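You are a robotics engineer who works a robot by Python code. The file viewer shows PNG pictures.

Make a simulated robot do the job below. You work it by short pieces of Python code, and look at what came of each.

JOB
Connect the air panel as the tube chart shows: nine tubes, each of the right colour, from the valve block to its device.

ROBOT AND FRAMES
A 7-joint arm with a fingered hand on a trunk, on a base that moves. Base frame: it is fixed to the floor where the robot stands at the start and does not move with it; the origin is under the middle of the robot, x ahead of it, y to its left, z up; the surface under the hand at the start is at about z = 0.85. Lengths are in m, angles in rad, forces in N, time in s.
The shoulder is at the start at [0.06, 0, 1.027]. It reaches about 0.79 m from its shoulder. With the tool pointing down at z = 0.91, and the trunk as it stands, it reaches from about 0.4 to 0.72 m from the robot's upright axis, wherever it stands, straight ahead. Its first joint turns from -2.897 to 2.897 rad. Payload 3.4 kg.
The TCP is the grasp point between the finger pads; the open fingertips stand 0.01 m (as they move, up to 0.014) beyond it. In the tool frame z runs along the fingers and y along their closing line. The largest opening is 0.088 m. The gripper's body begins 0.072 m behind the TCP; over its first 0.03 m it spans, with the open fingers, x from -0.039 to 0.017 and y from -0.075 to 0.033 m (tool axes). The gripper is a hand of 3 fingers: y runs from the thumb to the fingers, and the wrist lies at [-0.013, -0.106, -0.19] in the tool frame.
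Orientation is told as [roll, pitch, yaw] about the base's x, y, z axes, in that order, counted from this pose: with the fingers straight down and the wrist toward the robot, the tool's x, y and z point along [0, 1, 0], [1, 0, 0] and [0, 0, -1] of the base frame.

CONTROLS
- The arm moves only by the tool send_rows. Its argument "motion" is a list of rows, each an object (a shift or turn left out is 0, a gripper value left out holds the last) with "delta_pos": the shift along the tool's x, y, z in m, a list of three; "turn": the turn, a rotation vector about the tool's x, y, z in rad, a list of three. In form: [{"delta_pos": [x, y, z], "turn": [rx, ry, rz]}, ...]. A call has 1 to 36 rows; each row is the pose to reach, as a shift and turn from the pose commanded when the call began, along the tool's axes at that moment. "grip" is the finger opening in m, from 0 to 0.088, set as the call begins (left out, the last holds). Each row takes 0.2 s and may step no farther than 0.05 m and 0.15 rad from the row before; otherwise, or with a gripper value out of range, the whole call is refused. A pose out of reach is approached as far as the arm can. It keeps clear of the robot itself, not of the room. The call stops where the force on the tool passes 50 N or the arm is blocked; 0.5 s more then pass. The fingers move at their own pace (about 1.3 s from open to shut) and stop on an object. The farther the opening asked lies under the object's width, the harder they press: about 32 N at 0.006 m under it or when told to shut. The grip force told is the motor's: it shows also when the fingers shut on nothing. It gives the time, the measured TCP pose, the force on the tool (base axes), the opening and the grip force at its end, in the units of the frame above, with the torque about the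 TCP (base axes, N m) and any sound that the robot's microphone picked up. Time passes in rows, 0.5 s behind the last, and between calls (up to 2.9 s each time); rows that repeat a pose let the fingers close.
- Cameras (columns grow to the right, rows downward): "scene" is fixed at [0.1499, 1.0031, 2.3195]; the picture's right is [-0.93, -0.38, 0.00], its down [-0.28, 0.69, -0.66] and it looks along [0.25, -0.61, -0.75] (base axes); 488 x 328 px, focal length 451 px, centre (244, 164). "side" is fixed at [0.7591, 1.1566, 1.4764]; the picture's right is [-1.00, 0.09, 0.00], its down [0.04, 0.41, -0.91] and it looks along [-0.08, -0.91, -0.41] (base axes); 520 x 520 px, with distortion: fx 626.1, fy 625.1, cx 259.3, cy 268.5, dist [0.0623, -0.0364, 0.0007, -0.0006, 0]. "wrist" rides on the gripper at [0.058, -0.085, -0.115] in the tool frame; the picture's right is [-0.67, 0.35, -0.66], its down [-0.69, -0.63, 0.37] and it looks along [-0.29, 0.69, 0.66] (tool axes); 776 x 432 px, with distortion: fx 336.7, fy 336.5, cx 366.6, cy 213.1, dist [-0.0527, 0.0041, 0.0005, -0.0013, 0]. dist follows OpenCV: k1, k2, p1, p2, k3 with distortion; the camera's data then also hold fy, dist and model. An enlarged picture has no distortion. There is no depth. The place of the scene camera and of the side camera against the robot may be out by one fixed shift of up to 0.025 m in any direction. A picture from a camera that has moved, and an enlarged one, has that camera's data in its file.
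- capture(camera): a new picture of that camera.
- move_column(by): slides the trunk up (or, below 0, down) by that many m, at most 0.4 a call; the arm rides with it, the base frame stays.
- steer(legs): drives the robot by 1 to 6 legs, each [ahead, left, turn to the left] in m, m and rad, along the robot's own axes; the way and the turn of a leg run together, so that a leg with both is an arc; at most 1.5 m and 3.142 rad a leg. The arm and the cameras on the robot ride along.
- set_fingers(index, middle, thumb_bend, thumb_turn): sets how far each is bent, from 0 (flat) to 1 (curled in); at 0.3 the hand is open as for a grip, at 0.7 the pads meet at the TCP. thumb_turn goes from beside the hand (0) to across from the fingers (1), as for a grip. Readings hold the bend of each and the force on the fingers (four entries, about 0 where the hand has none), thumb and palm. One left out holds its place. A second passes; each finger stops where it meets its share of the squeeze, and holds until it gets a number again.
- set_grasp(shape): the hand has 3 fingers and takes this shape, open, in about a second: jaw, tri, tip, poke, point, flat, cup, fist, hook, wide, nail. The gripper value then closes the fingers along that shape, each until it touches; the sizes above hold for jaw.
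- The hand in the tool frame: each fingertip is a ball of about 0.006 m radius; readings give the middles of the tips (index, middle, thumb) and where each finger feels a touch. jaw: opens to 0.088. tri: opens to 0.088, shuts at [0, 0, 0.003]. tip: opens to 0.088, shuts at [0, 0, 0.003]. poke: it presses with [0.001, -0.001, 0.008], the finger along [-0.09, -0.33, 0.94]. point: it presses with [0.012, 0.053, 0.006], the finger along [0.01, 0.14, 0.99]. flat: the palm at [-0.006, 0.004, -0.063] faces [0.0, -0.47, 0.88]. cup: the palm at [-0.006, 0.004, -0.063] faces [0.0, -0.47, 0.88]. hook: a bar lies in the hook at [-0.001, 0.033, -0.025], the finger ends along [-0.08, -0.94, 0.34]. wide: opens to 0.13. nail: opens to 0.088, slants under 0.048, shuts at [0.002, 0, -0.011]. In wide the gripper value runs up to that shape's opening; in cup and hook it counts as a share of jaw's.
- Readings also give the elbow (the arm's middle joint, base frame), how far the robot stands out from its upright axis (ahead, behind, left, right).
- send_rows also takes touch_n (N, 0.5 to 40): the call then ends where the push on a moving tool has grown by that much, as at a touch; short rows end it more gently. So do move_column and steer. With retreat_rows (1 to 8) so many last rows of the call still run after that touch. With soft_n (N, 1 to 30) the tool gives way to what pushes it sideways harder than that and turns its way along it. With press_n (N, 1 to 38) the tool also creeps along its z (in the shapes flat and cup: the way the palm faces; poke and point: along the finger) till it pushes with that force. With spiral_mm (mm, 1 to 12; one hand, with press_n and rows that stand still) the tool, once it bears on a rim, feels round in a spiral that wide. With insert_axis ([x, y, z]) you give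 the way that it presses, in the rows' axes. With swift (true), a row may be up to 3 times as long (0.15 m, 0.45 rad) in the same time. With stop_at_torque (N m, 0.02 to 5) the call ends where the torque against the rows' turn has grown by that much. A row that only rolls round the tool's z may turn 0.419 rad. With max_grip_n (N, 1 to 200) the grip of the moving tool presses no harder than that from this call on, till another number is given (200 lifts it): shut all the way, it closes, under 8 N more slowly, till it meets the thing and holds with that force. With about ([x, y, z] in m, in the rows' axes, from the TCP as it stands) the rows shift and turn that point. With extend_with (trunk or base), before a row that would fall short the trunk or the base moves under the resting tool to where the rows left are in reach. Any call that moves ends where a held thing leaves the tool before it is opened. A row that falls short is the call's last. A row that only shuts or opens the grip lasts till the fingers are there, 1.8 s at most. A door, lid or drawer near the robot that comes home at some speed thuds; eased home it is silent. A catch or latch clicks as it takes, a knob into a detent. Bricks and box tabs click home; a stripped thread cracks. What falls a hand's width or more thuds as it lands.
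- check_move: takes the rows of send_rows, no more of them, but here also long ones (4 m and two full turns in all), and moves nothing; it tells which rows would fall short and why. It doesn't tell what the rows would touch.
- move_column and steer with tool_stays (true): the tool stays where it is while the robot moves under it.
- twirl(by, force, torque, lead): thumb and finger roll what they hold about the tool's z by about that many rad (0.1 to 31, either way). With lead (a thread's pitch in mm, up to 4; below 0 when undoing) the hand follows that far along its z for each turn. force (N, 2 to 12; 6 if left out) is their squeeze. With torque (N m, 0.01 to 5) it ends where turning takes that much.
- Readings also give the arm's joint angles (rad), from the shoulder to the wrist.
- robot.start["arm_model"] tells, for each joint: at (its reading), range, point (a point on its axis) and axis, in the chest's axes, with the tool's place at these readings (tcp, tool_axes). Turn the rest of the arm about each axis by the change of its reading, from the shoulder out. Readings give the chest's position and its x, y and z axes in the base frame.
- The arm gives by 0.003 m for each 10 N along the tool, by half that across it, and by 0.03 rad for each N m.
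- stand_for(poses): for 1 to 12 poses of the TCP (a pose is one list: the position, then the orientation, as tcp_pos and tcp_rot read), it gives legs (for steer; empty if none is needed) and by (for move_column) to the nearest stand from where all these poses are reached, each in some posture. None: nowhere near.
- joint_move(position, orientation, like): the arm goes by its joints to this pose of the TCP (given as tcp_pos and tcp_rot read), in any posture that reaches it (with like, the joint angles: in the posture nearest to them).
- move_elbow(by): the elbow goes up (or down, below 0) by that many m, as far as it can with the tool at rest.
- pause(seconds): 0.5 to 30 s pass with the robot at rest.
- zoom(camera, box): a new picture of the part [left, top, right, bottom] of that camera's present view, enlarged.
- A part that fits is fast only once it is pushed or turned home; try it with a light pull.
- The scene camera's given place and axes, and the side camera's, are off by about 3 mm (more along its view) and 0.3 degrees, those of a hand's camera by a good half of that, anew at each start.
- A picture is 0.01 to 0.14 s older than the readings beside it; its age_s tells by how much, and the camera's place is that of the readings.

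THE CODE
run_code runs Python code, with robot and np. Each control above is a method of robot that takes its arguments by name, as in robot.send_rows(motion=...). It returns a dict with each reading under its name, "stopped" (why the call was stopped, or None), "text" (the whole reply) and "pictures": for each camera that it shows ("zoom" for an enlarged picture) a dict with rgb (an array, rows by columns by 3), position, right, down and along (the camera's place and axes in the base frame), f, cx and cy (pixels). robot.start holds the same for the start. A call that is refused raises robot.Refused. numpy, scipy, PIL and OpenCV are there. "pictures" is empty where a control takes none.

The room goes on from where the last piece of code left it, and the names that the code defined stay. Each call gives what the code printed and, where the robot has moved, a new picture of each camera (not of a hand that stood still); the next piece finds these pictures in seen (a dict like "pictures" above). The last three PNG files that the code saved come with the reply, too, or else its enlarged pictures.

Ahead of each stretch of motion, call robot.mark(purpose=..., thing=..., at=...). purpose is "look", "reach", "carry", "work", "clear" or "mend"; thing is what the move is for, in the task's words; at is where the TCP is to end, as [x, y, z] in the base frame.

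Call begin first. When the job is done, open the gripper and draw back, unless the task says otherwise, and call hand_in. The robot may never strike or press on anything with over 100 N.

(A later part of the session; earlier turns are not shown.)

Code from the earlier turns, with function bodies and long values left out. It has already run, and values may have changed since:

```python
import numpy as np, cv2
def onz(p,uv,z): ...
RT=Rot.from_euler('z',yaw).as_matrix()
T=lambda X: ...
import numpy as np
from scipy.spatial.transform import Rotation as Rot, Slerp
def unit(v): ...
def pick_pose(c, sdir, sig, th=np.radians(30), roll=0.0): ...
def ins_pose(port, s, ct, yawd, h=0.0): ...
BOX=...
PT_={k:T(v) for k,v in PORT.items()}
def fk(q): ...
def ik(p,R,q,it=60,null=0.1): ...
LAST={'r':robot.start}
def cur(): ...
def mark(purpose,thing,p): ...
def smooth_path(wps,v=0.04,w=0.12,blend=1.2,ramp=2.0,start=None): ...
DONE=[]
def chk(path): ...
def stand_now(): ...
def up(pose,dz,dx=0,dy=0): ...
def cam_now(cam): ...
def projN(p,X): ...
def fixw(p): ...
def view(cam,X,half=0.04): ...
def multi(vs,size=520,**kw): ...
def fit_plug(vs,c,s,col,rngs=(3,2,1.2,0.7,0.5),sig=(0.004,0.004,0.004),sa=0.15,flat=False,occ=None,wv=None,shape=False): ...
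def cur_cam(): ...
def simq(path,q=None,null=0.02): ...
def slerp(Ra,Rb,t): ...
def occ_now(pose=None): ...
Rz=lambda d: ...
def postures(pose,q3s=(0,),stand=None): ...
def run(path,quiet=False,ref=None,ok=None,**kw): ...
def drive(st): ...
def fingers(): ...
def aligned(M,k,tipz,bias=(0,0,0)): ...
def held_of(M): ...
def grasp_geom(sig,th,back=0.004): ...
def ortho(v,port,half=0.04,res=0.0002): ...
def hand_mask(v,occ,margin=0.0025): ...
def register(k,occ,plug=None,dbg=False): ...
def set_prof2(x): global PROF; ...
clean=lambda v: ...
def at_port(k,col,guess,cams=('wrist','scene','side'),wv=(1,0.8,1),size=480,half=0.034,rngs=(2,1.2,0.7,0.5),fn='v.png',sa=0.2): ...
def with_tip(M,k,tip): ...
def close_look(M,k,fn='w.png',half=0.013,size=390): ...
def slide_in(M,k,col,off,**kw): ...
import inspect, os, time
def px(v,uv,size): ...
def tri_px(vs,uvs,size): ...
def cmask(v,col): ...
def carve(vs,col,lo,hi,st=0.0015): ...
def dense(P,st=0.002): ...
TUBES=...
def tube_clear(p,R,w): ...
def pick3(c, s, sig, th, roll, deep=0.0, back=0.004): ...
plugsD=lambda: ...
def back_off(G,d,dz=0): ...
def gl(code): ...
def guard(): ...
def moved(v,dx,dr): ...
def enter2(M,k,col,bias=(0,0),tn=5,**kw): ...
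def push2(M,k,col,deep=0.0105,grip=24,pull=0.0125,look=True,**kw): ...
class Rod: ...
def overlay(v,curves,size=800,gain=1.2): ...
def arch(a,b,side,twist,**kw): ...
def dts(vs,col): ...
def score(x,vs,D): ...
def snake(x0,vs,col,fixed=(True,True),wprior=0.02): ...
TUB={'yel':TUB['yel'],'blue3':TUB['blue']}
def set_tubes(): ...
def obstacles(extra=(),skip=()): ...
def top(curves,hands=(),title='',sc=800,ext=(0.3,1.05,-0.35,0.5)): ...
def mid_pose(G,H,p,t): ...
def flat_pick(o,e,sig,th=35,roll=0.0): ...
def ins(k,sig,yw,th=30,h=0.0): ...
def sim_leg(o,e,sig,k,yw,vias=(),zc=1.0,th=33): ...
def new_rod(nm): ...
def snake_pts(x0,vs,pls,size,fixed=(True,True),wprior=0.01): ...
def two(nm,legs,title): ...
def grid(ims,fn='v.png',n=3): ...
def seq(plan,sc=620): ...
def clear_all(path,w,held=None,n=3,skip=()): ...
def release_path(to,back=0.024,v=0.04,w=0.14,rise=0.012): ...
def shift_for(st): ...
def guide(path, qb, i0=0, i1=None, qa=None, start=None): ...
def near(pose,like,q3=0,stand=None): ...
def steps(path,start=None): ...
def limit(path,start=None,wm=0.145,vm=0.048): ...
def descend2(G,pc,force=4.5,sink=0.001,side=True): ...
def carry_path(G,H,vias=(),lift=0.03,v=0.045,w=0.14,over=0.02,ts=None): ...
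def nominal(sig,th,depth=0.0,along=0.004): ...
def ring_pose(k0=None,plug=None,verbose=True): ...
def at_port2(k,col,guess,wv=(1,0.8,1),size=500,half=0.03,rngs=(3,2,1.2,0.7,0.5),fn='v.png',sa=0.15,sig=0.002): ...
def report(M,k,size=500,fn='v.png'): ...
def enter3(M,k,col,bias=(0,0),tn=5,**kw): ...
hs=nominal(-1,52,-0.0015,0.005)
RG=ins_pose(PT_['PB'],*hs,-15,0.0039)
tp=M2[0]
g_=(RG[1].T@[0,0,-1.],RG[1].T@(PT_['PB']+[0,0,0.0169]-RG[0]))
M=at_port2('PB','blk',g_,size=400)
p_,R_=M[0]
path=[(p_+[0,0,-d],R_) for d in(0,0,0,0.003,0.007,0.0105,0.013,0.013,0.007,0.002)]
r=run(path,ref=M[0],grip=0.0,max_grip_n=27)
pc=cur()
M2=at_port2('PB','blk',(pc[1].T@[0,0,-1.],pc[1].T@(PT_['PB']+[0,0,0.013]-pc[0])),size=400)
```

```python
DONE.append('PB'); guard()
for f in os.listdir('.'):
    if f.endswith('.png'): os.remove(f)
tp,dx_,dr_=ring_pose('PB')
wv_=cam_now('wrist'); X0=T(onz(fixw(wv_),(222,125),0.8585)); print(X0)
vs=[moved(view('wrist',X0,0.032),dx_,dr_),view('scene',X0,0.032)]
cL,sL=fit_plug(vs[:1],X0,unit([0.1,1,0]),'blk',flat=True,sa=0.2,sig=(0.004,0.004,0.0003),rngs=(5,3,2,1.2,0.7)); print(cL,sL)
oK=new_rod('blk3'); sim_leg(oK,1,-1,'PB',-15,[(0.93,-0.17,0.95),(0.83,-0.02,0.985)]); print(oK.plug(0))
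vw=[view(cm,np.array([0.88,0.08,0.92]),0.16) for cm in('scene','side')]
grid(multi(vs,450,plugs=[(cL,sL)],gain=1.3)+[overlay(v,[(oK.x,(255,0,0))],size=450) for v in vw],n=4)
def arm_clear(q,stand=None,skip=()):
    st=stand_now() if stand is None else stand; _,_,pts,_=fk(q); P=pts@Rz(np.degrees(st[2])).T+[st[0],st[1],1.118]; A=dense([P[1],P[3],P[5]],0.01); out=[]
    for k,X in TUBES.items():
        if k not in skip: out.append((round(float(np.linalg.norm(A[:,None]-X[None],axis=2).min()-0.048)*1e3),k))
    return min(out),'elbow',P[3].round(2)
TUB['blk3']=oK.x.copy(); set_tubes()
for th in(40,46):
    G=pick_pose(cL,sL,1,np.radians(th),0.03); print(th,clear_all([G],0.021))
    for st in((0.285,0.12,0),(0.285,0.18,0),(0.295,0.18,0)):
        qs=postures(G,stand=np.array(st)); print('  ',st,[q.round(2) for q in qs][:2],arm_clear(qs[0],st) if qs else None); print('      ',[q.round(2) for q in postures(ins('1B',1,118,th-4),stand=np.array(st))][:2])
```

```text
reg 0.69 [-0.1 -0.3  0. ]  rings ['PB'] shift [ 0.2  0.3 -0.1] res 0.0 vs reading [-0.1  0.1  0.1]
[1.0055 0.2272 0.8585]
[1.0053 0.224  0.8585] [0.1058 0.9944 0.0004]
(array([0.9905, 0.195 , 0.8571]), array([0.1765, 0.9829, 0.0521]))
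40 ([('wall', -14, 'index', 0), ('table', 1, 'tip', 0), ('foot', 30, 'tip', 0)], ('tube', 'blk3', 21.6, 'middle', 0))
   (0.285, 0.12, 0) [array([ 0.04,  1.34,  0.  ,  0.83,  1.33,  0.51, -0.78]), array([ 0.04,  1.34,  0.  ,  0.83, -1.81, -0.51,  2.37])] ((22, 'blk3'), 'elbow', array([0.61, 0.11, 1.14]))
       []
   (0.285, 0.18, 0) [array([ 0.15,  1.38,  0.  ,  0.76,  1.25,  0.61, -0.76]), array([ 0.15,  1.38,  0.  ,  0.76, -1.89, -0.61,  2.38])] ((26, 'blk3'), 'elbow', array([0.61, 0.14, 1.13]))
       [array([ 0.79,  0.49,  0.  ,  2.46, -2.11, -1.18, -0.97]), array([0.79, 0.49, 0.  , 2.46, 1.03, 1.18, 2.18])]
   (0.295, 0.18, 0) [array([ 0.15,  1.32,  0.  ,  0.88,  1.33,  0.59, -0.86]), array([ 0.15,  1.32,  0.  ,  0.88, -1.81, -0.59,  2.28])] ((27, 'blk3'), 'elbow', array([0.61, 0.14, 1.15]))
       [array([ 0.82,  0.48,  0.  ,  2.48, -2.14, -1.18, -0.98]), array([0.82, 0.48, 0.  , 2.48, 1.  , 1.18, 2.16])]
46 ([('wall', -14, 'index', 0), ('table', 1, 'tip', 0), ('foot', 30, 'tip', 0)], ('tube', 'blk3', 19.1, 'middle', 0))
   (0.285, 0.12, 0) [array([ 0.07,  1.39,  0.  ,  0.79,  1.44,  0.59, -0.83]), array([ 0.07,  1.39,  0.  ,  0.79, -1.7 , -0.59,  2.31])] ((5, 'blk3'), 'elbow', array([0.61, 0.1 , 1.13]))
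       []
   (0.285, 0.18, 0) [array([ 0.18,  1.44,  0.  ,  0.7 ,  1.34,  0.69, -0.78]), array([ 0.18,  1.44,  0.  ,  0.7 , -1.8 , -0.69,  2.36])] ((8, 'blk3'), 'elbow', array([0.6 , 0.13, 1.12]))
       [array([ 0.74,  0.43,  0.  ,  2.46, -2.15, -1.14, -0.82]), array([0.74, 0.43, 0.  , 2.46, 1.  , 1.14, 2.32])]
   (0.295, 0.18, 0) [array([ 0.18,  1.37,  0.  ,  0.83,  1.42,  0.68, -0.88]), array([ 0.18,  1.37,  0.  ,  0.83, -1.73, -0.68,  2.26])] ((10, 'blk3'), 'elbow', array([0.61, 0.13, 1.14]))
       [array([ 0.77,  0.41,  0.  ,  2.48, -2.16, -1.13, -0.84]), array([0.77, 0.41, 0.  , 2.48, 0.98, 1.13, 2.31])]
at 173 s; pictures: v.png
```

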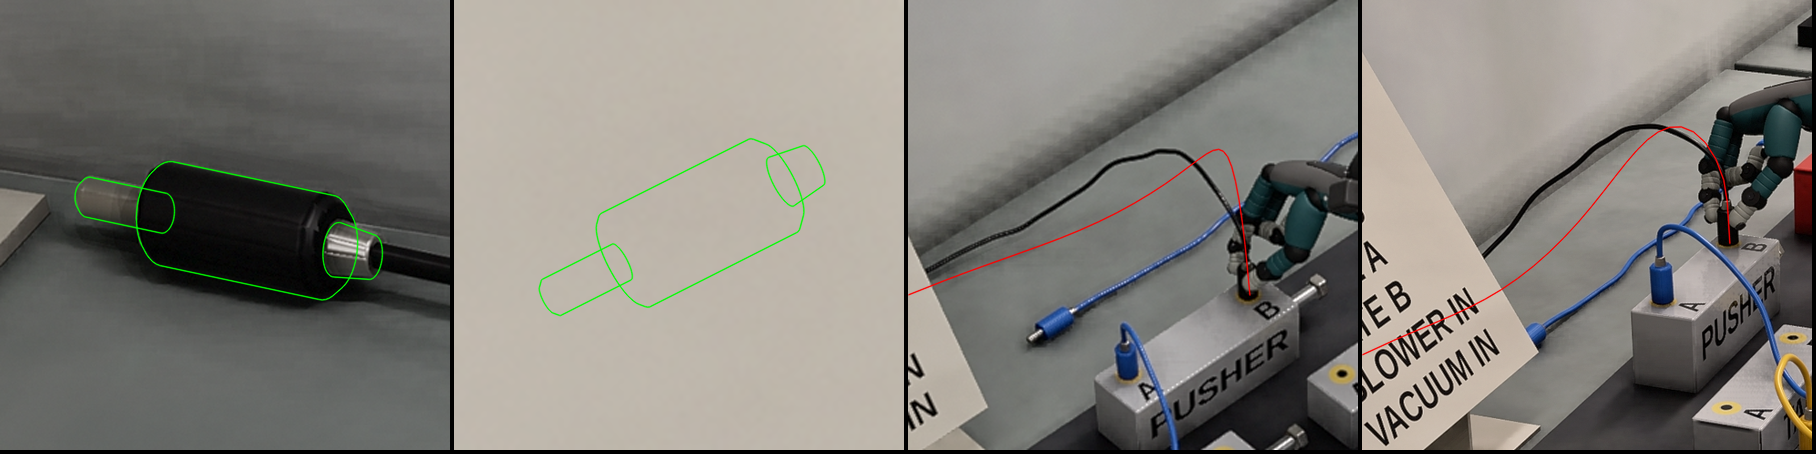

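```python
v=moved(view('wrist',np.array([1.0,0.13,0.86]),0.11),dx_,dr_)
ln=lambda X,z:np.array([[X,y,z] for y in np.linspace(-0.05,0.3,8)])
im=overlay(v,[(ln(1.028,0.851)[3:5],(255,0,0)),(ln(1.04,0.851)[2:4],(0,255,0))],size=900,gain=1.8)
vw=[view(cm,np.array([0.92,0.08,0.9]),0.16) for cm in('scene','side')]
grid([im,overlay(vw[0],[(ln(1.028,0.851),(255,0,0))],size=700)],n=2)
```

```text
at 173 s; pictures: v.png
```

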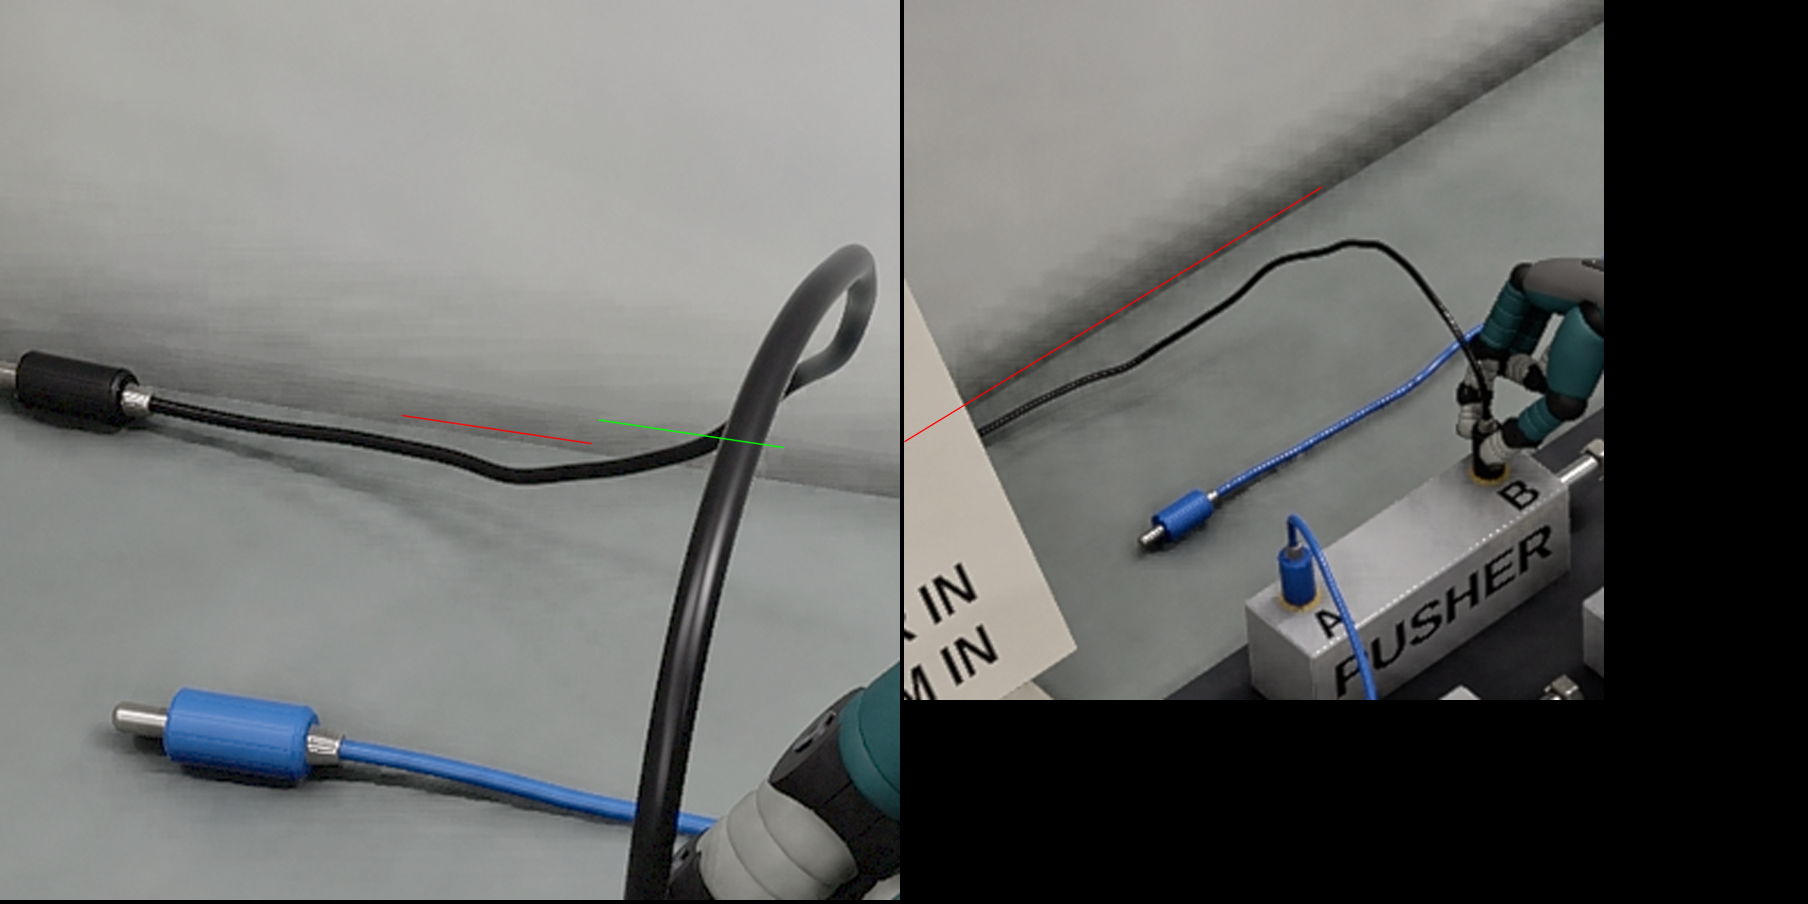

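```python
def wall_patch(v,X,Ys,Zs):
    Y_,Z_=np.meshgrid(Ys,Zs); P=np.stack([0*Y_+X,Y_,Z_],-1); uv=projN(v,P@RT.T).astype(np.float32); H_,W_=v['rgb'].shape[:2]
    ok=(uv[...,0]>2)&(uv[...,0]<W_-3)&(uv[...,1]>2)&(uv[...,1]<H_-3)
    return cv2.remap(v['_gray'],uv[...,0],uv[...,1],cv2.INTER_LINEAR),ok
def avg_view(cm,X,half,n=4):
    vs=[view(cm,X,half) for i in range(n)]; v=vs[0]; v['_gray']=np.mean([a['rgb'].astype(np.float32).mean(2) for a in vs],0); return v
Xc=np.array([1.04,-0.1,1.1]); va=avg_view('scene',Xc,0.3); vb=avg_view('side',Xc,0.3)
Ys=np.arange(-0.36,0.12,0.003); Zs=np.arange(1.28,0.98,-0.003)
def hp_(a,ok,s1=1.5,s2=9):
    a=np.log(a+1); w=ok.astype(np.float32); f=lambda s:cv2.GaussianBlur(a*w,(0,0),s)/(cv2.GaussianBlur(w,(0,0),s)+1e-6); return np.clip((f(s1)-f(s2))*w,-0.012,0.012)
out=[]
for X_ in np.arange(1.0,1.12,0.005):
    a,oa=wall_patch(va,X_,Ys,Zs); b,ob=wall_patch(vb,X_,Ys,Zs); ok=oa&ob&(a>110)&(b>110); ok=cv2.erode(ok.astype(np.uint8),np.ones((5,5),np.uint8))>0
    A,Bq=hp_(a,ok),hp_(b,ok); out.append((round(X_,3),round(float((A*Bq).sum()/np.sqrt((A*A).sum()*(Bq*Bq).sum())),2),int(ok.sum())))
print([(float(a),b) for a,b,c_ in out],out[5][2])
X_=max(out,key=lambda t:t[1])[0]; a,oa=wall_patch(va,X_,Ys,Zs); b,ob=wall_patch(vb,X_,Ys,Zs); ok=oa&ob&(a>110)&(b>110)
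grid([cv2.resize(np.dstack([np.clip(128+hp_(x,ok)*9000,0,255).astype(np.uint8)]*3),None,fx=3,fy=3) for x in(a,b)],n=2)
```

```text
[(1.0, 0.07), (1.005, 0.09), (1.01, 0.14), (1.015, 0.22), (1.02, 0.31), (1.025, 0.43), (1.03, 0.55), (1.035, 0.66), (1.04, 0.72), (1.045, 0.72), (1.05, 0.67), (1.055, 0.58), (1.06, 0.46), (1.065, 0.34), (1.07, 0.23), (1.075, 0.16), (1.08, 0.1), (1.085, 0.05), (1.09, 0.02), (1.095, 0.01), (1.1, 0.0), (1.105, -0.0), (1.11, -0.01), (1.115, -0.02), (1.12, -0.04)] 16160
at 173 s; pictures: v.png
```

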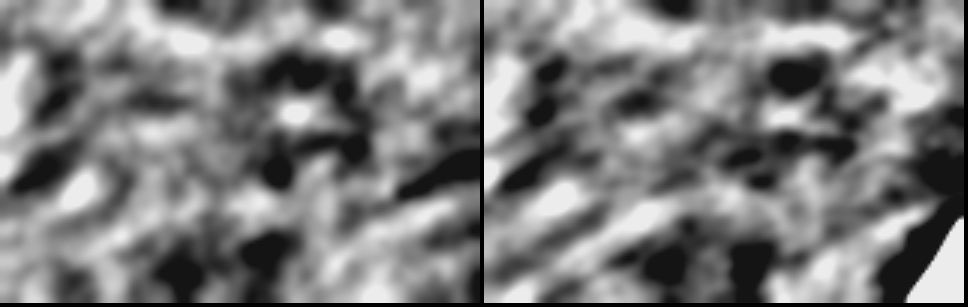

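```python
BOX['wall']=(1.041,)+tuple(BOX['wall'][1:]); BOX['chart']=(0.822,1.01,0.255,0.68,1.2)
TUB['blk3']=snake(oK.x.copy(),vw,'blk',fixed=(False,True)) if False else TUB['blk3']
x=oK.x.copy(); w_=np.linspace(1,0,len(x))[:,None]**0.8; x+=w_*(cL-oK.plug(0)[0])*[1,1,0]; x[-2:]=oK.x[-2:]; oK.x=x; TUB['blk3']=x.copy(); set_tubes()
sY=Rz(-8)@sL; G=pick_pose(cL,sY,1,np.radians(44),0.035); G=(G[0]-G[1][:,1]*[1,1,0]*0.001,G[1]); print(clear_all([G],0.02,n=4))
ST=np.array([0.285,0.18,stand_now()[2]]); MID=(np.array([0.92,0.16,1.0]),G[1]); PD=shift_for(ST)(MID); PRE=up(G,0.036,-0.004,-0.006)
path=limit(release_path([(np.array([0.8,-0.04,1.0]),slerp(cur()[1],PD[1],0.4)),PD],v=0.038)); print(len(path),clear_all(path[2:],0.021)); qs=simq(path); print(qs[-1].round(2))
print('drive',clear_all([(PD[0]+(MID[0]-PD[0])*t,PD[1]) for t in np.linspace(0,1,10)],0.021),[arm_clear(qs[-1,:7],stand_now()+(ST-stand_now())*t)[0] for t in np.linspace(0,1,6)])
def simq_at(path,q,st):
    Rb=Rz(np.degrees(st[2])); o=np.array([st[0],st[1],1.118]); out=[]
    for p,R in path: q,e=ik(Rb.T@(p-o),Rb.T@R,q,it=12,null=0.02); out.append(np.r_[q,e])
    return np.array(out)
p2=limit(smooth_path([(np.array([0.975,0.195,0.96]),G[1]),PRE],start=MID),MID); q2=simq_at(p2+[G],qs[-1,:7],ST); print(q2[-1].round(2),arm_clear(q2[-1,:7],ST),clear_all(p2,0.021))
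hp=nominal(1,40); HOV=ins_pose(PT_['1B'],*hp,120,0.018); print(np.degrees(Rot.from_matrix(HOV[1]@G[1].T).as_rotvec()))
p3=carry_path(G,HOV,[(0.94,0.17,0.97),(0.83,0.16,1.04),(0.68,0.155,1.03),(0.6,0.155,0.985)],ts=[0.1,0.42,0.78,0.97],over=0.015); q3=simq_at(p3,q2[-1,:7],ST)
print(len(p3),steps(p3,G),clear_all(p3[2:],0.009,hp,skip=('blk3',))); print(q3[::3].round(2),q3[-1].round(2))
import copy
o=copy.deepcopy(oK); o.obs=obstacles(skip=('blk3',)); keep=[]; o.carry(0,[G]+p3+[up(HOV,-0.018)],keep=keep); print(np.degrees(o.th),o.x[:,2].max())
grid([top([(k_,(255,120,120)) for k_ in keep[::5]]+[(o.x,(0,0,0))],[HOV],'',sc=700)])
```

```text
([('table', 1, 'tip', 0), ('wall', 4, 'index', 0), ('foot', 28, 'tip', 0), ('chart', 30, 'tip', 0)], ('tube', 'blk3', 7.3, 'middle', 0))
11 ([('plugPB', 4, 'tip', 0), ('push', 28, 'tip', 0), ('rodP', 47, 'tip', 0)], ('tube', 'blk3', 10.3, 'tip', 0))
[ 0.06  0.71 -0.29  1.58 -1.5  -0.74  2.15  0.  ]
drive ([('wall', 87, 'index', 9), ('chart', 88, 'tip', 9), ('plugPB', 111, 'flange', 8)], ('tube', 'blk3', 39.6, 'tip', 5)) [(277, 'blk3'), (227, 'blk3'), (180, 'blk3'), (140, 'blk3'), (110, 'blk3'), (99, 'blk3')]
[ 0.04  1.3  -0.16  0.97 -1.43 -0.57  2.17  0.  ] ((19, 'blk3'), 'elbow', array([0.61, 0.16, 1.16])) ([('wall', 8, 'index', 5), ('chart', 36, 'tip', 5), ('table', 37, 'tip', 5)], ('tube', 'blk3', 28.3, 'wrist', 5))
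[-69.2209 -88.6864  95.7747]
22 (0.043, 0.134) ([('valve', 7, 'tip', 19), ('plug1A', 12, 'tip', 19), ('chart', 42, 'tip', 0)], ('tube', 'blue3', 17.1, 'tip', 19))
[[ 0.05  1.25 -0.15  1.02 -1.43 -0.58  2.16  0.  ]
 [ 0.14  0.84 -0.16  1.48 -1.41 -0.78  1.74  0.  ]
 [ 0.21  0.64 -0.16  1.71 -1.44 -0.98  1.31  0.  ]
 [ 0.27  0.49 -0.18  1.87 -1.56 -1.16  0.94  0.  ]
 [ 0.34  0.38 -0.2   2.04 -1.71 -1.32  0.52  0.  ]
 [ 0.4   0.27 -0.22  2.2  -1.91 -1.41  0.1   0.  ]
 [ 0.48  0.21 -0.24  2.37 -2.11 -1.41 -0.38  0.  ]
 [ 0.52  0.39 -0.21  2.45 -2.13 -1.25 -0.85  0.  ]] [ 0.52  0.39 -0.21  2.45 -2.13 -1.25 -0.85  0.  ]
151.32169798894336 1.0395988650331989
at 173 s; pictures: v.png
```

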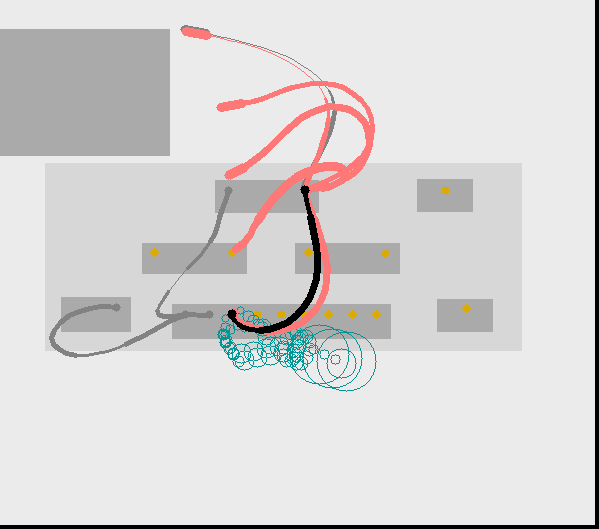

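```python
def try_carry(o0,e,G,path,final,skip,variants=((0.09,0.8),(0.095,1.2),(0.102,1.6))):
    outs=[]
    for Lg,gj in variants:
        o=copy.deepcopy(o0); o.EI=Lg**3; o.GJ=gj*Lg**3/0.405; o.obs=obstacles(skip=skip); o.carry(e,[G]+path+[final],settle=200); outs.append(o)
    return outs
ims=[]; cands={}
for nm,vias,ts in(('a',[(0.93,0.19,0.97),(0.8,0.225,1.03),(0.68,0.25,1.035),(0.595,0.19,1.02)],[0.08,0.35,0.65,0.92]),
                  ('b',[(0.93,0.19,0.97),(0.8,0.225,1.03),(0.69,0.29,1.03),(0.585,0.22,1.03)],[0.03,0.15,0.45,0.85]),
                  ('c',[(0.93,0.19,0.97),(0.8,0.21,1.03),(0.68,0.21,1.03),(0.58,0.17,1.01)],[0.03,0.15,0.45,0.85])):
    p3=carry_path(G,HOV,vias,ts=ts,over=0.025); cands[nm]=p3; print(nm,len(p3),clear_all(p3[2:],0.009,hp,skip=('blk3',)))
    os_=try_carry(oK,0,G,p3,up(HOV,-0.018),('blk3',)); ims.append(top([(o.x,cl) for o,cl in zip(os_,((255,0,0),(0,0,0),(0,0,255)))],[HOV],nm,sc=600)); print([o.x[:,2].max().round(3) for o in os_])
grid(ims)
```

```text
a 22 ([('valve', 7, 'tip', 19), ('plug1A', 12, 'tip', 19), ('chart', 24, 'tip', 3)], ('tube', 'blue3', 15.0, 'tip', 18))
[np.float64(1.01), np.float64(1.04), np.float64(1.04)]
b 24 ([('valve', 7, 'tip', 21), ('plug1A', 12, 'tip', 21), ('chart', 26, 'tip', 2)], ('tube', 'blue3', 14.0, 'tip', 19))
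[np.float64(1.01), np.float64(1.023), np.float64(1.04)]
c 24 ([('valve', 7, 'tip', 21), ('plug1A', 12, 'tip', 21), ('chart', 29, 'tip', 0)], ('tube', 'blue3', 17.0, 'tip', 20))
[np.float64(1.01), np.float64(1.023), np.float64(1.04)]
at 173 s; pictures: v.png
```

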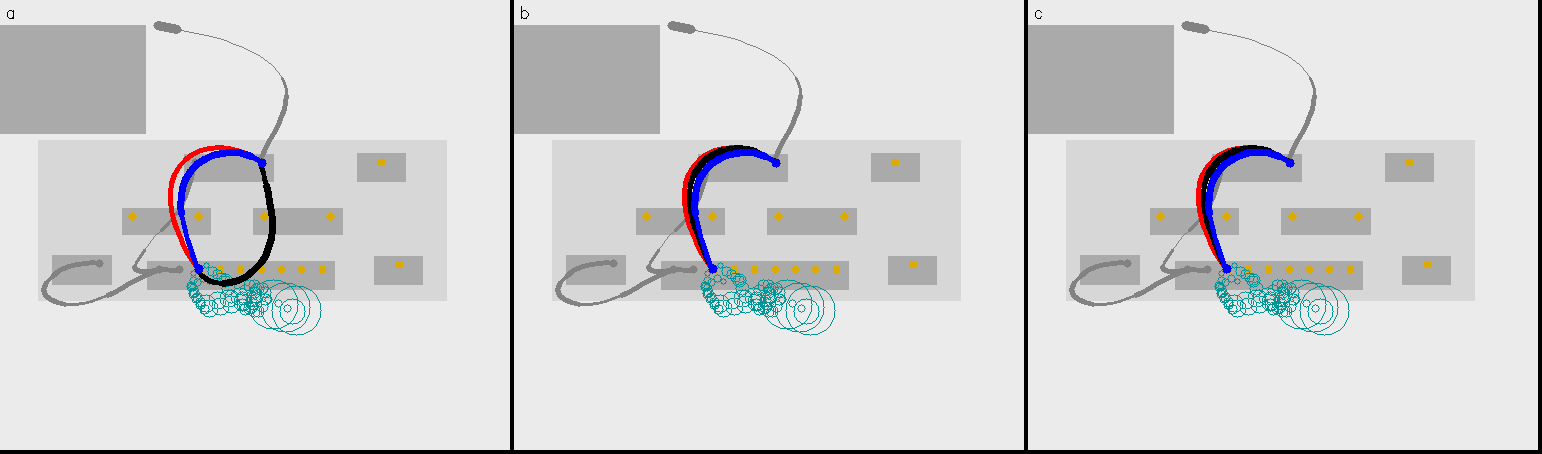

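```python
for f in os.listdir('.'):
    if f.endswith('.png'): os.remove(f)
print(simq_at(cands['c'],q2[-1,:7],ST)[[6,10,13,16,19,-1]].round(2))
mark('clear','black tube at pusher B',PD[0]); r=run(path,grip=0.02)
mark('reach','black tube, free plug by the wall',PRE[0]); drive(ST)
p2=limit(smooth_path([(np.array([0.975,0.195,0.96]),G[1]),PRE],v=0.035)); print(clear_all(p2,0.021)); chk(p2+[G])
r=run(p2)
pc=cur_cam(); v=view('wrist',cL,0.032); c2,s2=fit_plug([v],cL,sL,'blk',occ=occ_now(pc),sa=0.1,flat=True,sig=(0.004,0.004,0.0003),rngs=(4,2.5,1.5,1.0,0.6)); print((c2-cL)*1e3,s2,pc[0]-cur()[0])
grid(multi([v],450,plugs=[(c2,s2)],gain=1.5))
```

```text
[[ 0.13  0.31 -0.16  2.15 -1.32 -0.82  1.42  0.  ]
 [ 0.22  0.12 -0.21  2.43 -1.46 -1.08  0.85  0.  ]
 [ 0.31  0.07 -0.25  2.52 -1.67 -1.25  0.47  0.  ]
 [ 0.4   0.07 -0.29  2.54 -1.91 -1.37  0.1   0.  ]
 [ 0.51  0.07 -0.29  2.55 -2.14 -1.41 -0.29  0.  ]
 [ 0.52  0.39 -0.21  2.45 -2.13 -1.25 -0.85  0.  ]]
t 175.8 stop None | tcp [ 0.9138 -0.1361  1.0046] F [ 0.3 -0.3 -0.2] w 0.0191 gf 0.0 | chest z 1.1175 q [-0.16  0.76 -0.6   1.59 -1.36 -0.89  2.18]
   err mm [-2.1  0.8  4.6] mrad [ 2.8  4.5 -0.5]
t 177.9 stop None | tcp [0.9177 0.1626 1.0037] F [ 0.2 -1.1 -0.2] w 0.0191 gf 0.0 | chest z 1.1174 q [-0.16  0.76 -0.6   1.6  -1.36 -0.89  2.18]
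stand [ 0.2848  0.1829 -0.0062]
([('wall', 8, 'index', 6), ('chart', 36, 'tip', 6), ('table', 37, 'tip', 6)], ('tube', 'blk3', 28.3, 'wrist', 6))
every row is in reach
fingertips at the last pose, as now bent (base frame): [[1.015, -0.23, 0.86], [0.976, -0.244, 0.885], [0.988, -0.21, 0.858]]
t 179.7 stop None | tcp [0.999  0.213  0.8969] F [ 0.2 -0.5  0.2] w 0.0191 gf 0.1 | chest z 1.1176 q [-0.11  1.23 -0.46  1.08 -1.25 -0.72  2.25]
   err mm [-0.2  1.1  0.6] mrad [-3.5 -0.2  1.3]
[0.6244 0.2302 0.0089] [0.0898 0.996  0.0011] [-0.0014  0.0003 -0.0004]
at 180 s; pictures: scene, wrist, side, v.png
```

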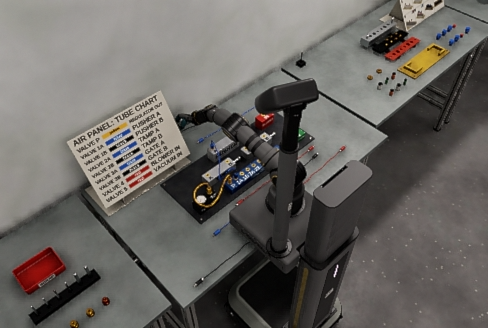

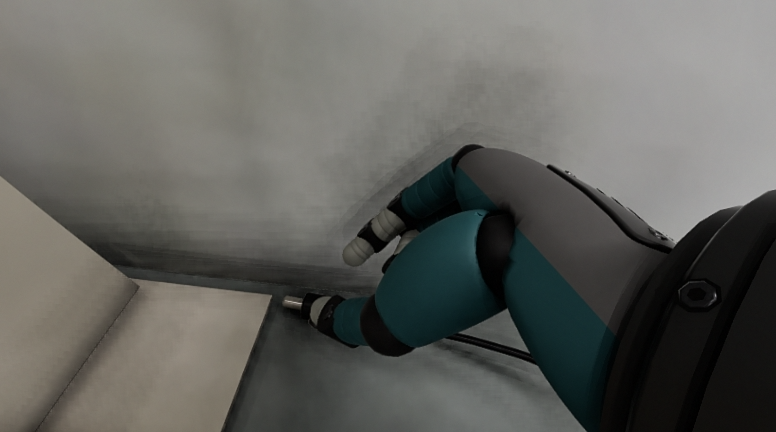

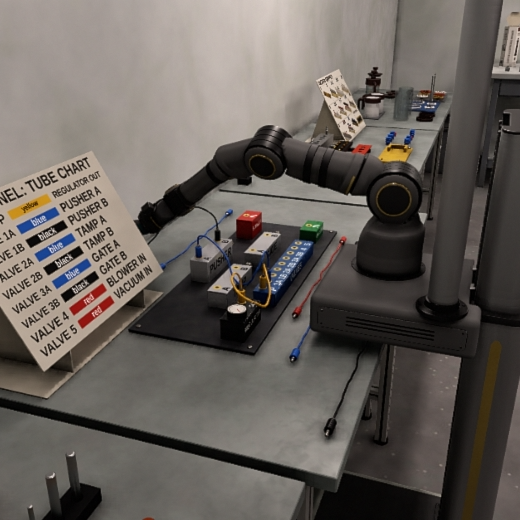

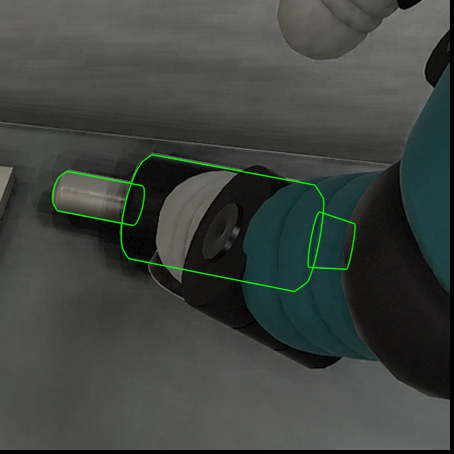

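```python
G=pick_pose(c2,Rz(-8)@unit(sL+s2),1,np.radians(44),0.035); G=(G[0]-G[1][:,1]*[1,1,0]*0.0007,G[1]); print(clear_all([G],0.019,n=3))
qG=simq([G])[-1,:7]; hp=nominal(1,40); HOV=ins_pose(PT_['1B'],*hp,122,0.018)
for nm,vias,ts in(('c',[(0.93,0.19,0.97),(0.8,0.21,1.03),(0.68,0.21,1.03),(0.58,0.17,1.01)],[0.03,0.15,0.45,0.85]),
                  ('d',[(0.93,0.19,0.97),(0.8,0.21,1.02),(0.68,0.19,1.015),(0.605,0.155,0.99)],[0.03,0.15,0.5,0.88]),
                  ('e',[(0.93,0.19,0.97),(0.8,0.21,1.02),(0.68,0.175,1.005),(0.615,0.15,0.975)],[0.03,0.12,0.4,0.8])):
    p3=carry_path(G,HOV,vias,ts=ts,over=0.018); cands[nm]=p3; q3=simq(p3,qG); print(nm,len(p3),'q4max',q3[:,3].max().round(2),q3[:,7].max().round(4),clear_all(p3[2:],0.009,hp,skip=('blk3',)))
    os_=try_carry(oK,0,G,p3,up(HOV,-0.018),('blk3',)); print([o.x[14].round(2) for o in os_])
```

```text
([('table', 1, 'tip', 0), ('wall', 3, 'index', 0), ('foot', 28, 'tip', 0)], ('tube', 'blk3', 7.3, 'middle', 0))
c 24 q4max 2.52 0.0 ([('valve', 7, 'tip', 21), ('plug1A', 12, 'tip', 21), ('chart', 29, 'tip', 0)], ('tube', 'blue3', 17.2, 'tip', 20))
[array([0.76, 0.21, 1.  ]), array([0.76, 0.2 , 1.01]), array([0.75, 0.19, 1.03])]
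d 24 q4max 2.43 0.0 ([('valve', 7, 'tip', 21), ('plug1A', 12, 'tip', 21), ('chart', 29, 'tip', 0)], ('tube', 'blue3', 17.3, 'tip', 21))
[array([0.76, 0.21, 1.  ]), array([0.76, 0.2 , 1.01]), array([0.75, 0.19, 1.03])]
e 24 q4max 2.43 0.0 ([('valve', 7, 'tip', 21), ('plug1A', 12, 'tip', 21), ('chart', 30, 'tip', 0)], ('tube', 'blue3', 17.3, 'tip', 21))
[array([0.76, 0.21, 1.  ]), array([0.76, 0.2 , 1.01]), array([0.75, 0.19, 1.03])]
at 180 s; pictures: none, as the robot has not moved
```

```python
def descend2(G,pc,force=4.5,sink=0.0017,side=True):
    d=pc[0]-G[0]; n=max(2,int(np.ceil((d[2]-0.006)/0.011))); path=[]
    for i in range(1,n+1):
        t=i/n; k=min(1,1.35*t); path.append((G[0]+[d[0]*(1-k),d[1]*(1-k),0.006+(d[2]-0.006)*(1-t)],slerp(pc[1],G[1],k)))
    path+=[up(G,dz) for dz in(0.003,0.0015,0.0005,-0.0005,-0.0015,-0.0025,-0.0035,-0.0045,-0.0055)]
    r=run(path,ref=pc,touch_n=1.5); fingers(); P=cur(); ims=[]
    if P[0][2]>0.8655: raise RuntimeError('stopped high')
    if side: ims+=multi([view('side',G[0],0.025)],400,gain=1.4)
    r=run([up(P,-sink)],grip=0.0,max_grip_n=force); fingers()
    if side: ims+=multi([view('side',G[0],0.025)],400,gain=1.4)
    return ims+multi([view('wrist',G[0],0.03)],400,gain=1.5)
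ims=descend2(G,pc,side=False); grid(ims)
```

```text
t 182.7 stop stopped in row 9: the force on the tool changed by as much as was asked; the commanded pose now lies on the row's line, as far along as the tool got | tcp [1.0044 0.2167 0.8622] F [0.3 0.3 0.1] w 0.0192 gf 0.0 | chest z 1.1176 q [-0.08  1.35 -0.44  0.94 -1.23 -0.7   2.24]
   err mm [ 0.3 -1.3  7.4] mrad [ 2.3 -4.7  1.5]
   tips [[0.0, 0.0168, 0.0028], [0.0002, -0.0175, 0.0034]] touch None [0.0, 0.1, 0.1, 0.1, 0.1, 0.0]
t 183.9 stop None | tcp [1.0044 0.2169 0.8618] F [1.  0.1 0.9] w 0.0079 gf 4.6 | chest z 1.1176 q [-0.08  1.35 -0.43  0.94 -1.23 -0.7   2.23]
   err mm [0.  0.2 1.3] mrad [-0.5 -1.9 -0. ]
   tips [[-0.0003, 0.0105, 0.0042], [0.0, -0.0116, 0.0032]] touch [[-0.0005, 0.0065, 0.0043], None, [-0.001, -0.0067, 0.0032]] [5.3, 0.1, 0.0, 0.0, 4.7, 0.0]
at 184 s; pictures: scene, wrist, side, v.png
```

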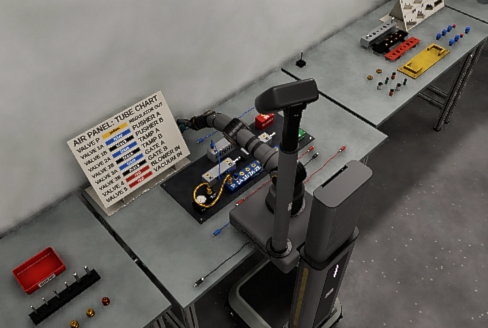

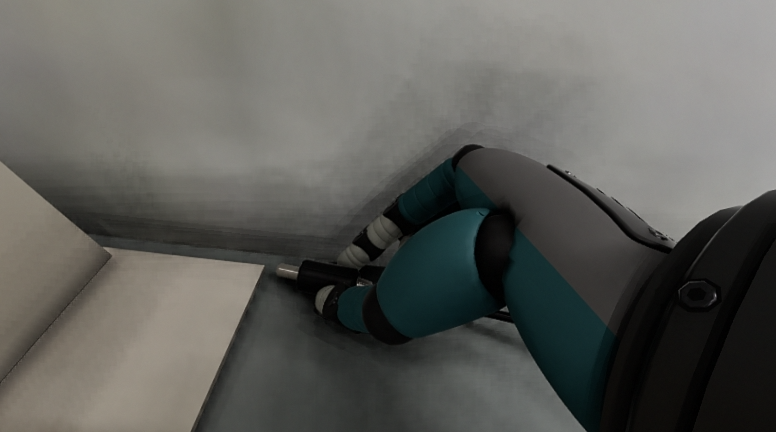

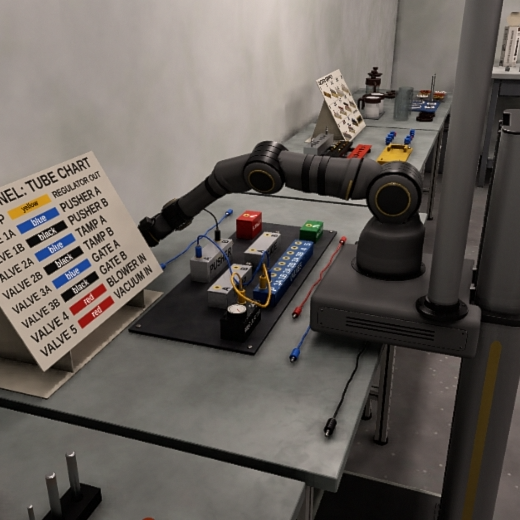

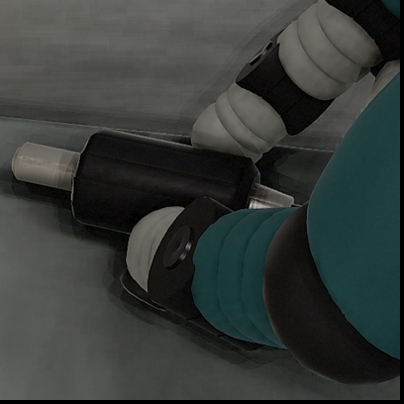

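```python
def depth_sense(sig,th):
    r=LAST['r']; _,g,_=grasp_geom(sig,np.radians(th)); t=r.get('touch')
    if not t or t[0] is None or t[2] is None: return None
    return round(float(np.mean([(np.array(t[i])-[0.0003,0,0.0027])@g for i in(0,2)])*1e3),1)
def down_axis(): return [float(a) for a in cur()[1].T@[0,0,-1.]]
P=cur(); r=run([P,P,P],max_grip_n=1.2,press_n=3.5,insert_axis=down_axis()); fingers(); print(depth_sense(1,44)); print(r['text'].split('\n')[-2:])
grid(multi([view('wrist',G[0],0.03)],400,gain=1.5))
```

```text
t 184.7 stop None | tcp [1.0046 0.2163 0.8605] F [-0.1  1.2  2. ] w 0.0098 gf 1.5 | chest z 1.1177 q [-0.08  1.35 -0.43  0.94 -1.22 -0.7   2.23]
   err mm [ 0.2 -0.6 -1.3] mrad [ 1.  -0.2  1. ]
   tips [[-0.0006, 0.0119, 0.0028], [0.0, -0.0116, 0.0032]] touch [[-0.0001, 0.008, 0.0035], None, [0.0001, -0.0069, 0.0041]] [3.3, 0.0, 0.0, 0.1, 2.6, 0.0]
1.0
['chest position: [0.3352, 0.0443, 1.1177]', 'chest axes: [[0.9054, -0.4245, 0.0], [0.4245, 0.9054, -0.0006], [0.0003, 0.0005, 1.0]]']
at 185 s; pictures: scene, wrist, side, v.png
```

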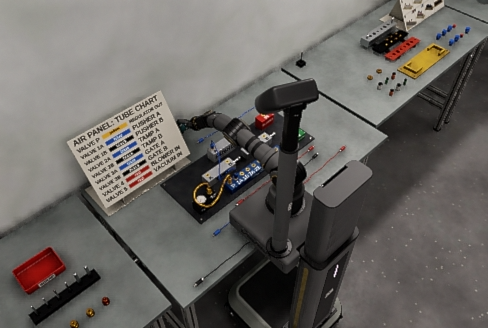

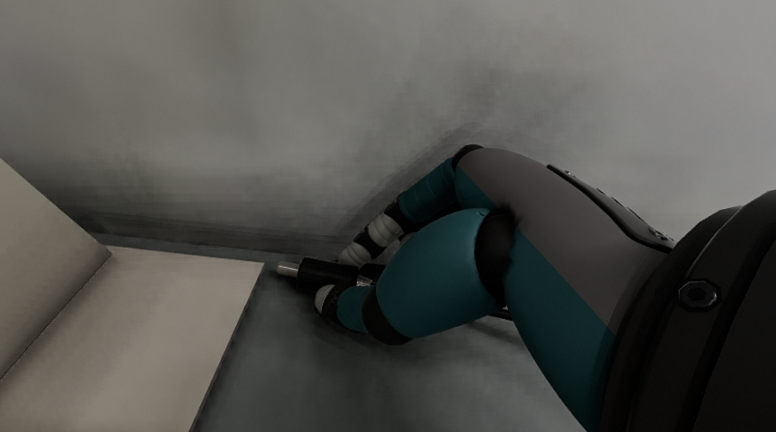

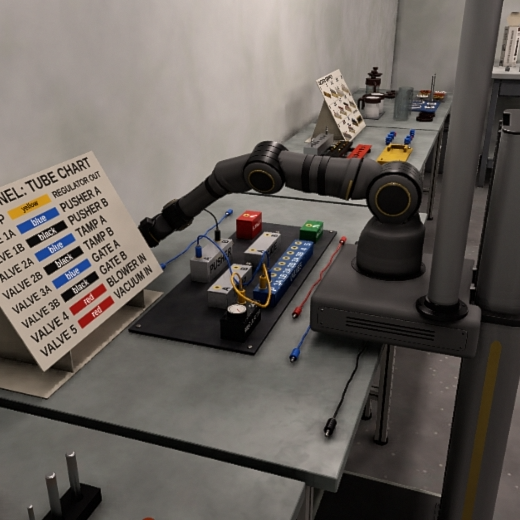

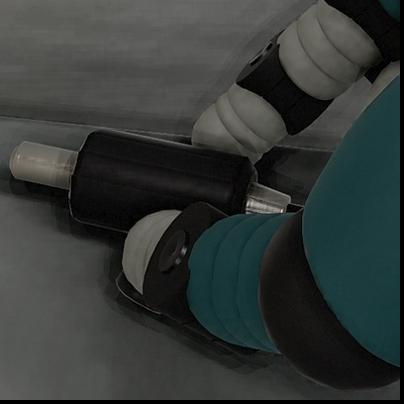

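```python
def inhand1(col,guess,y=-0.0004,ims=None):
    # wrist camera only; the pinch plane fixes the depth along the ray
    pc=cur_cam(); p,R=pc; c=p+R@guess[1]; s=R@guess[0]; v=view('wrist',c,0.03); o=T(v['position'])
    for it in range(2):
        c,s=fit_plug([v],c,s,col,occ=occ_now(pc),sa=0.1,sig=(0.002,)*3,rngs=(3,2,1.2,0.7,0.5) if it==0 else (0.7,0.5)); ct=R.T@(c-p); raw=ct.copy()
        d=R.T@unit(c-o); ct=ct+d*(y-ct[1])/d[1]*0.7; 
    st=R.T@s; g=unit(np.cross(st,[0,1,0])); g*=np.sign(g[2]); e=ct-[0.0003,0,0.003]
    print('in hand: theta %.1f yaw %.1f along %.1f depth %.1f raw y %.1f rawdepth %.1f'%(np.degrees(np.arctan2(st[2],abs(st[0]))),np.degrees(np.arcsin(st[1])),e@st*1e3,e@g*1e3,raw[1]*1e3,(raw-[0.0003,0,0.003])@g*1e3))
    if ims is not None: ims+=multi([v],420,plugs=[(c,s)],gain=1.5)
    return st,ct
ims=[]; h1=inhand1('blk',(Rz(0)@G[1].T@unit(sL+s2),nominal(1,44)[1]),ims=ims); grid(ims)
```

```text
in hand: theta 43.4 yaw -7.0 along 4.8 depth 0.1 raw y -0.5 rawdepth 0.0
at 185 s; pictures: v.png
```

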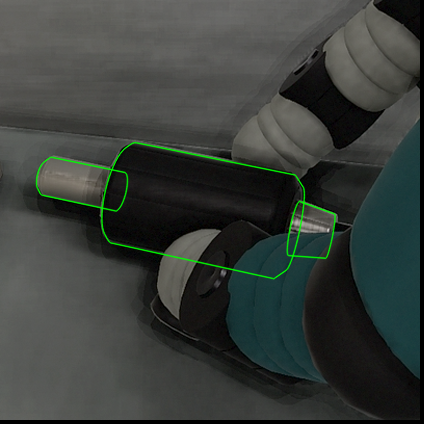

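```python
def predict(h,dth=-3,kyaw=0.5):
    s,c=h; sig=np.sign(s[0]); th=np.arctan2(s[2],abs(s[0]))+np.radians(dth); yw=np.arcsin(s[1])*kyaw
    s2=np.array([sig*np.cos(th)*np.cos(yw),np.sin(yw),np.sin(th)*np.cos(yw)]); pv=np.array([0.0003,-0.0004,0.003]); al=(c-pv)@s
    return s2,c+al*(s2-s)
hp=predict(h1); Gn=cur(); s_pl=unit(hp[0]*[1,0,1]); H0=ins_pose(PT_['1B'],s_pl,hp[1],122,0.019)
HOV=aligned((H0,H0[0]+H0[1]@hp[1],H0[1]@hp[0]),'1B',0.007)
path=[Gn]+carry_path(Gn,HOV,[(0.93,0.19,0.97),(0.8,0.21,1.02),(0.68,0.19,1.015),(0.605,0.155,0.99)],ts=[0.03,0.15,0.5,0.88],over=0.018)
print(len(path),clear_all(path[3:],0.009,hp,skip=('blk3',))); chk(path)
mark('carry','black tube to valve 1B',HOV[0])
r=run(path,max_grip_n=4); fingers(); print(depth_sense(1,40))
M=at_port2('1B','blk',hp,wv=(1,0.5,0.7))
```

```text
24 ([('valve', 8, 'tip', 20), ('plug1A', 13, 'tip', 20), ('chart', 29, 'tip', 0)], ('tube', 'blue3', 17.8, 'tip', 20))
every row is in reach
fingertips at the last pose, as now bent (base frame): [[0.614, -0.088, 0.932], [0.586, -0.109, 0.967], [0.617, -0.112, 0.931]]
t 190.0 stop None | tcp [0.598  0.1648 0.933 ] F [ 0.6 -0.5 -0.3] w 0.0093 gf 4.5 | chest z 1.1193 q [ 0.05  0.55 -0.7   2.39 -2.02 -1.51 -0.9 ]
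   err mm [-1.  -0.4  1.3] mrad [ 1.   6.4 -3.2]
   tips [[0.0, 0.0114, 0.0035], [0.0, -0.0116, 0.0032]] touch [[-0.0001, 0.0064, 0.0027], None, [0.0003, -0.0069, 0.0043]] [4.3, 0.0, 0.0, 0.0, 4.1, 0.1]
0.7
  rings ['1B', '2A', '2B'] shift [ 3.3 -0.5  0.7] res 0.4 vs reading [0.7 1.3 0.7]
 tip-port mm [0.2 0.9 8.6] axis [-0.027 -0.022 -0.999] theta 38.6 yaw -4.0 along 5.4 depth 1.4 y -0.3
at 190 s; pictures: scene, wrist, side, v.png
```

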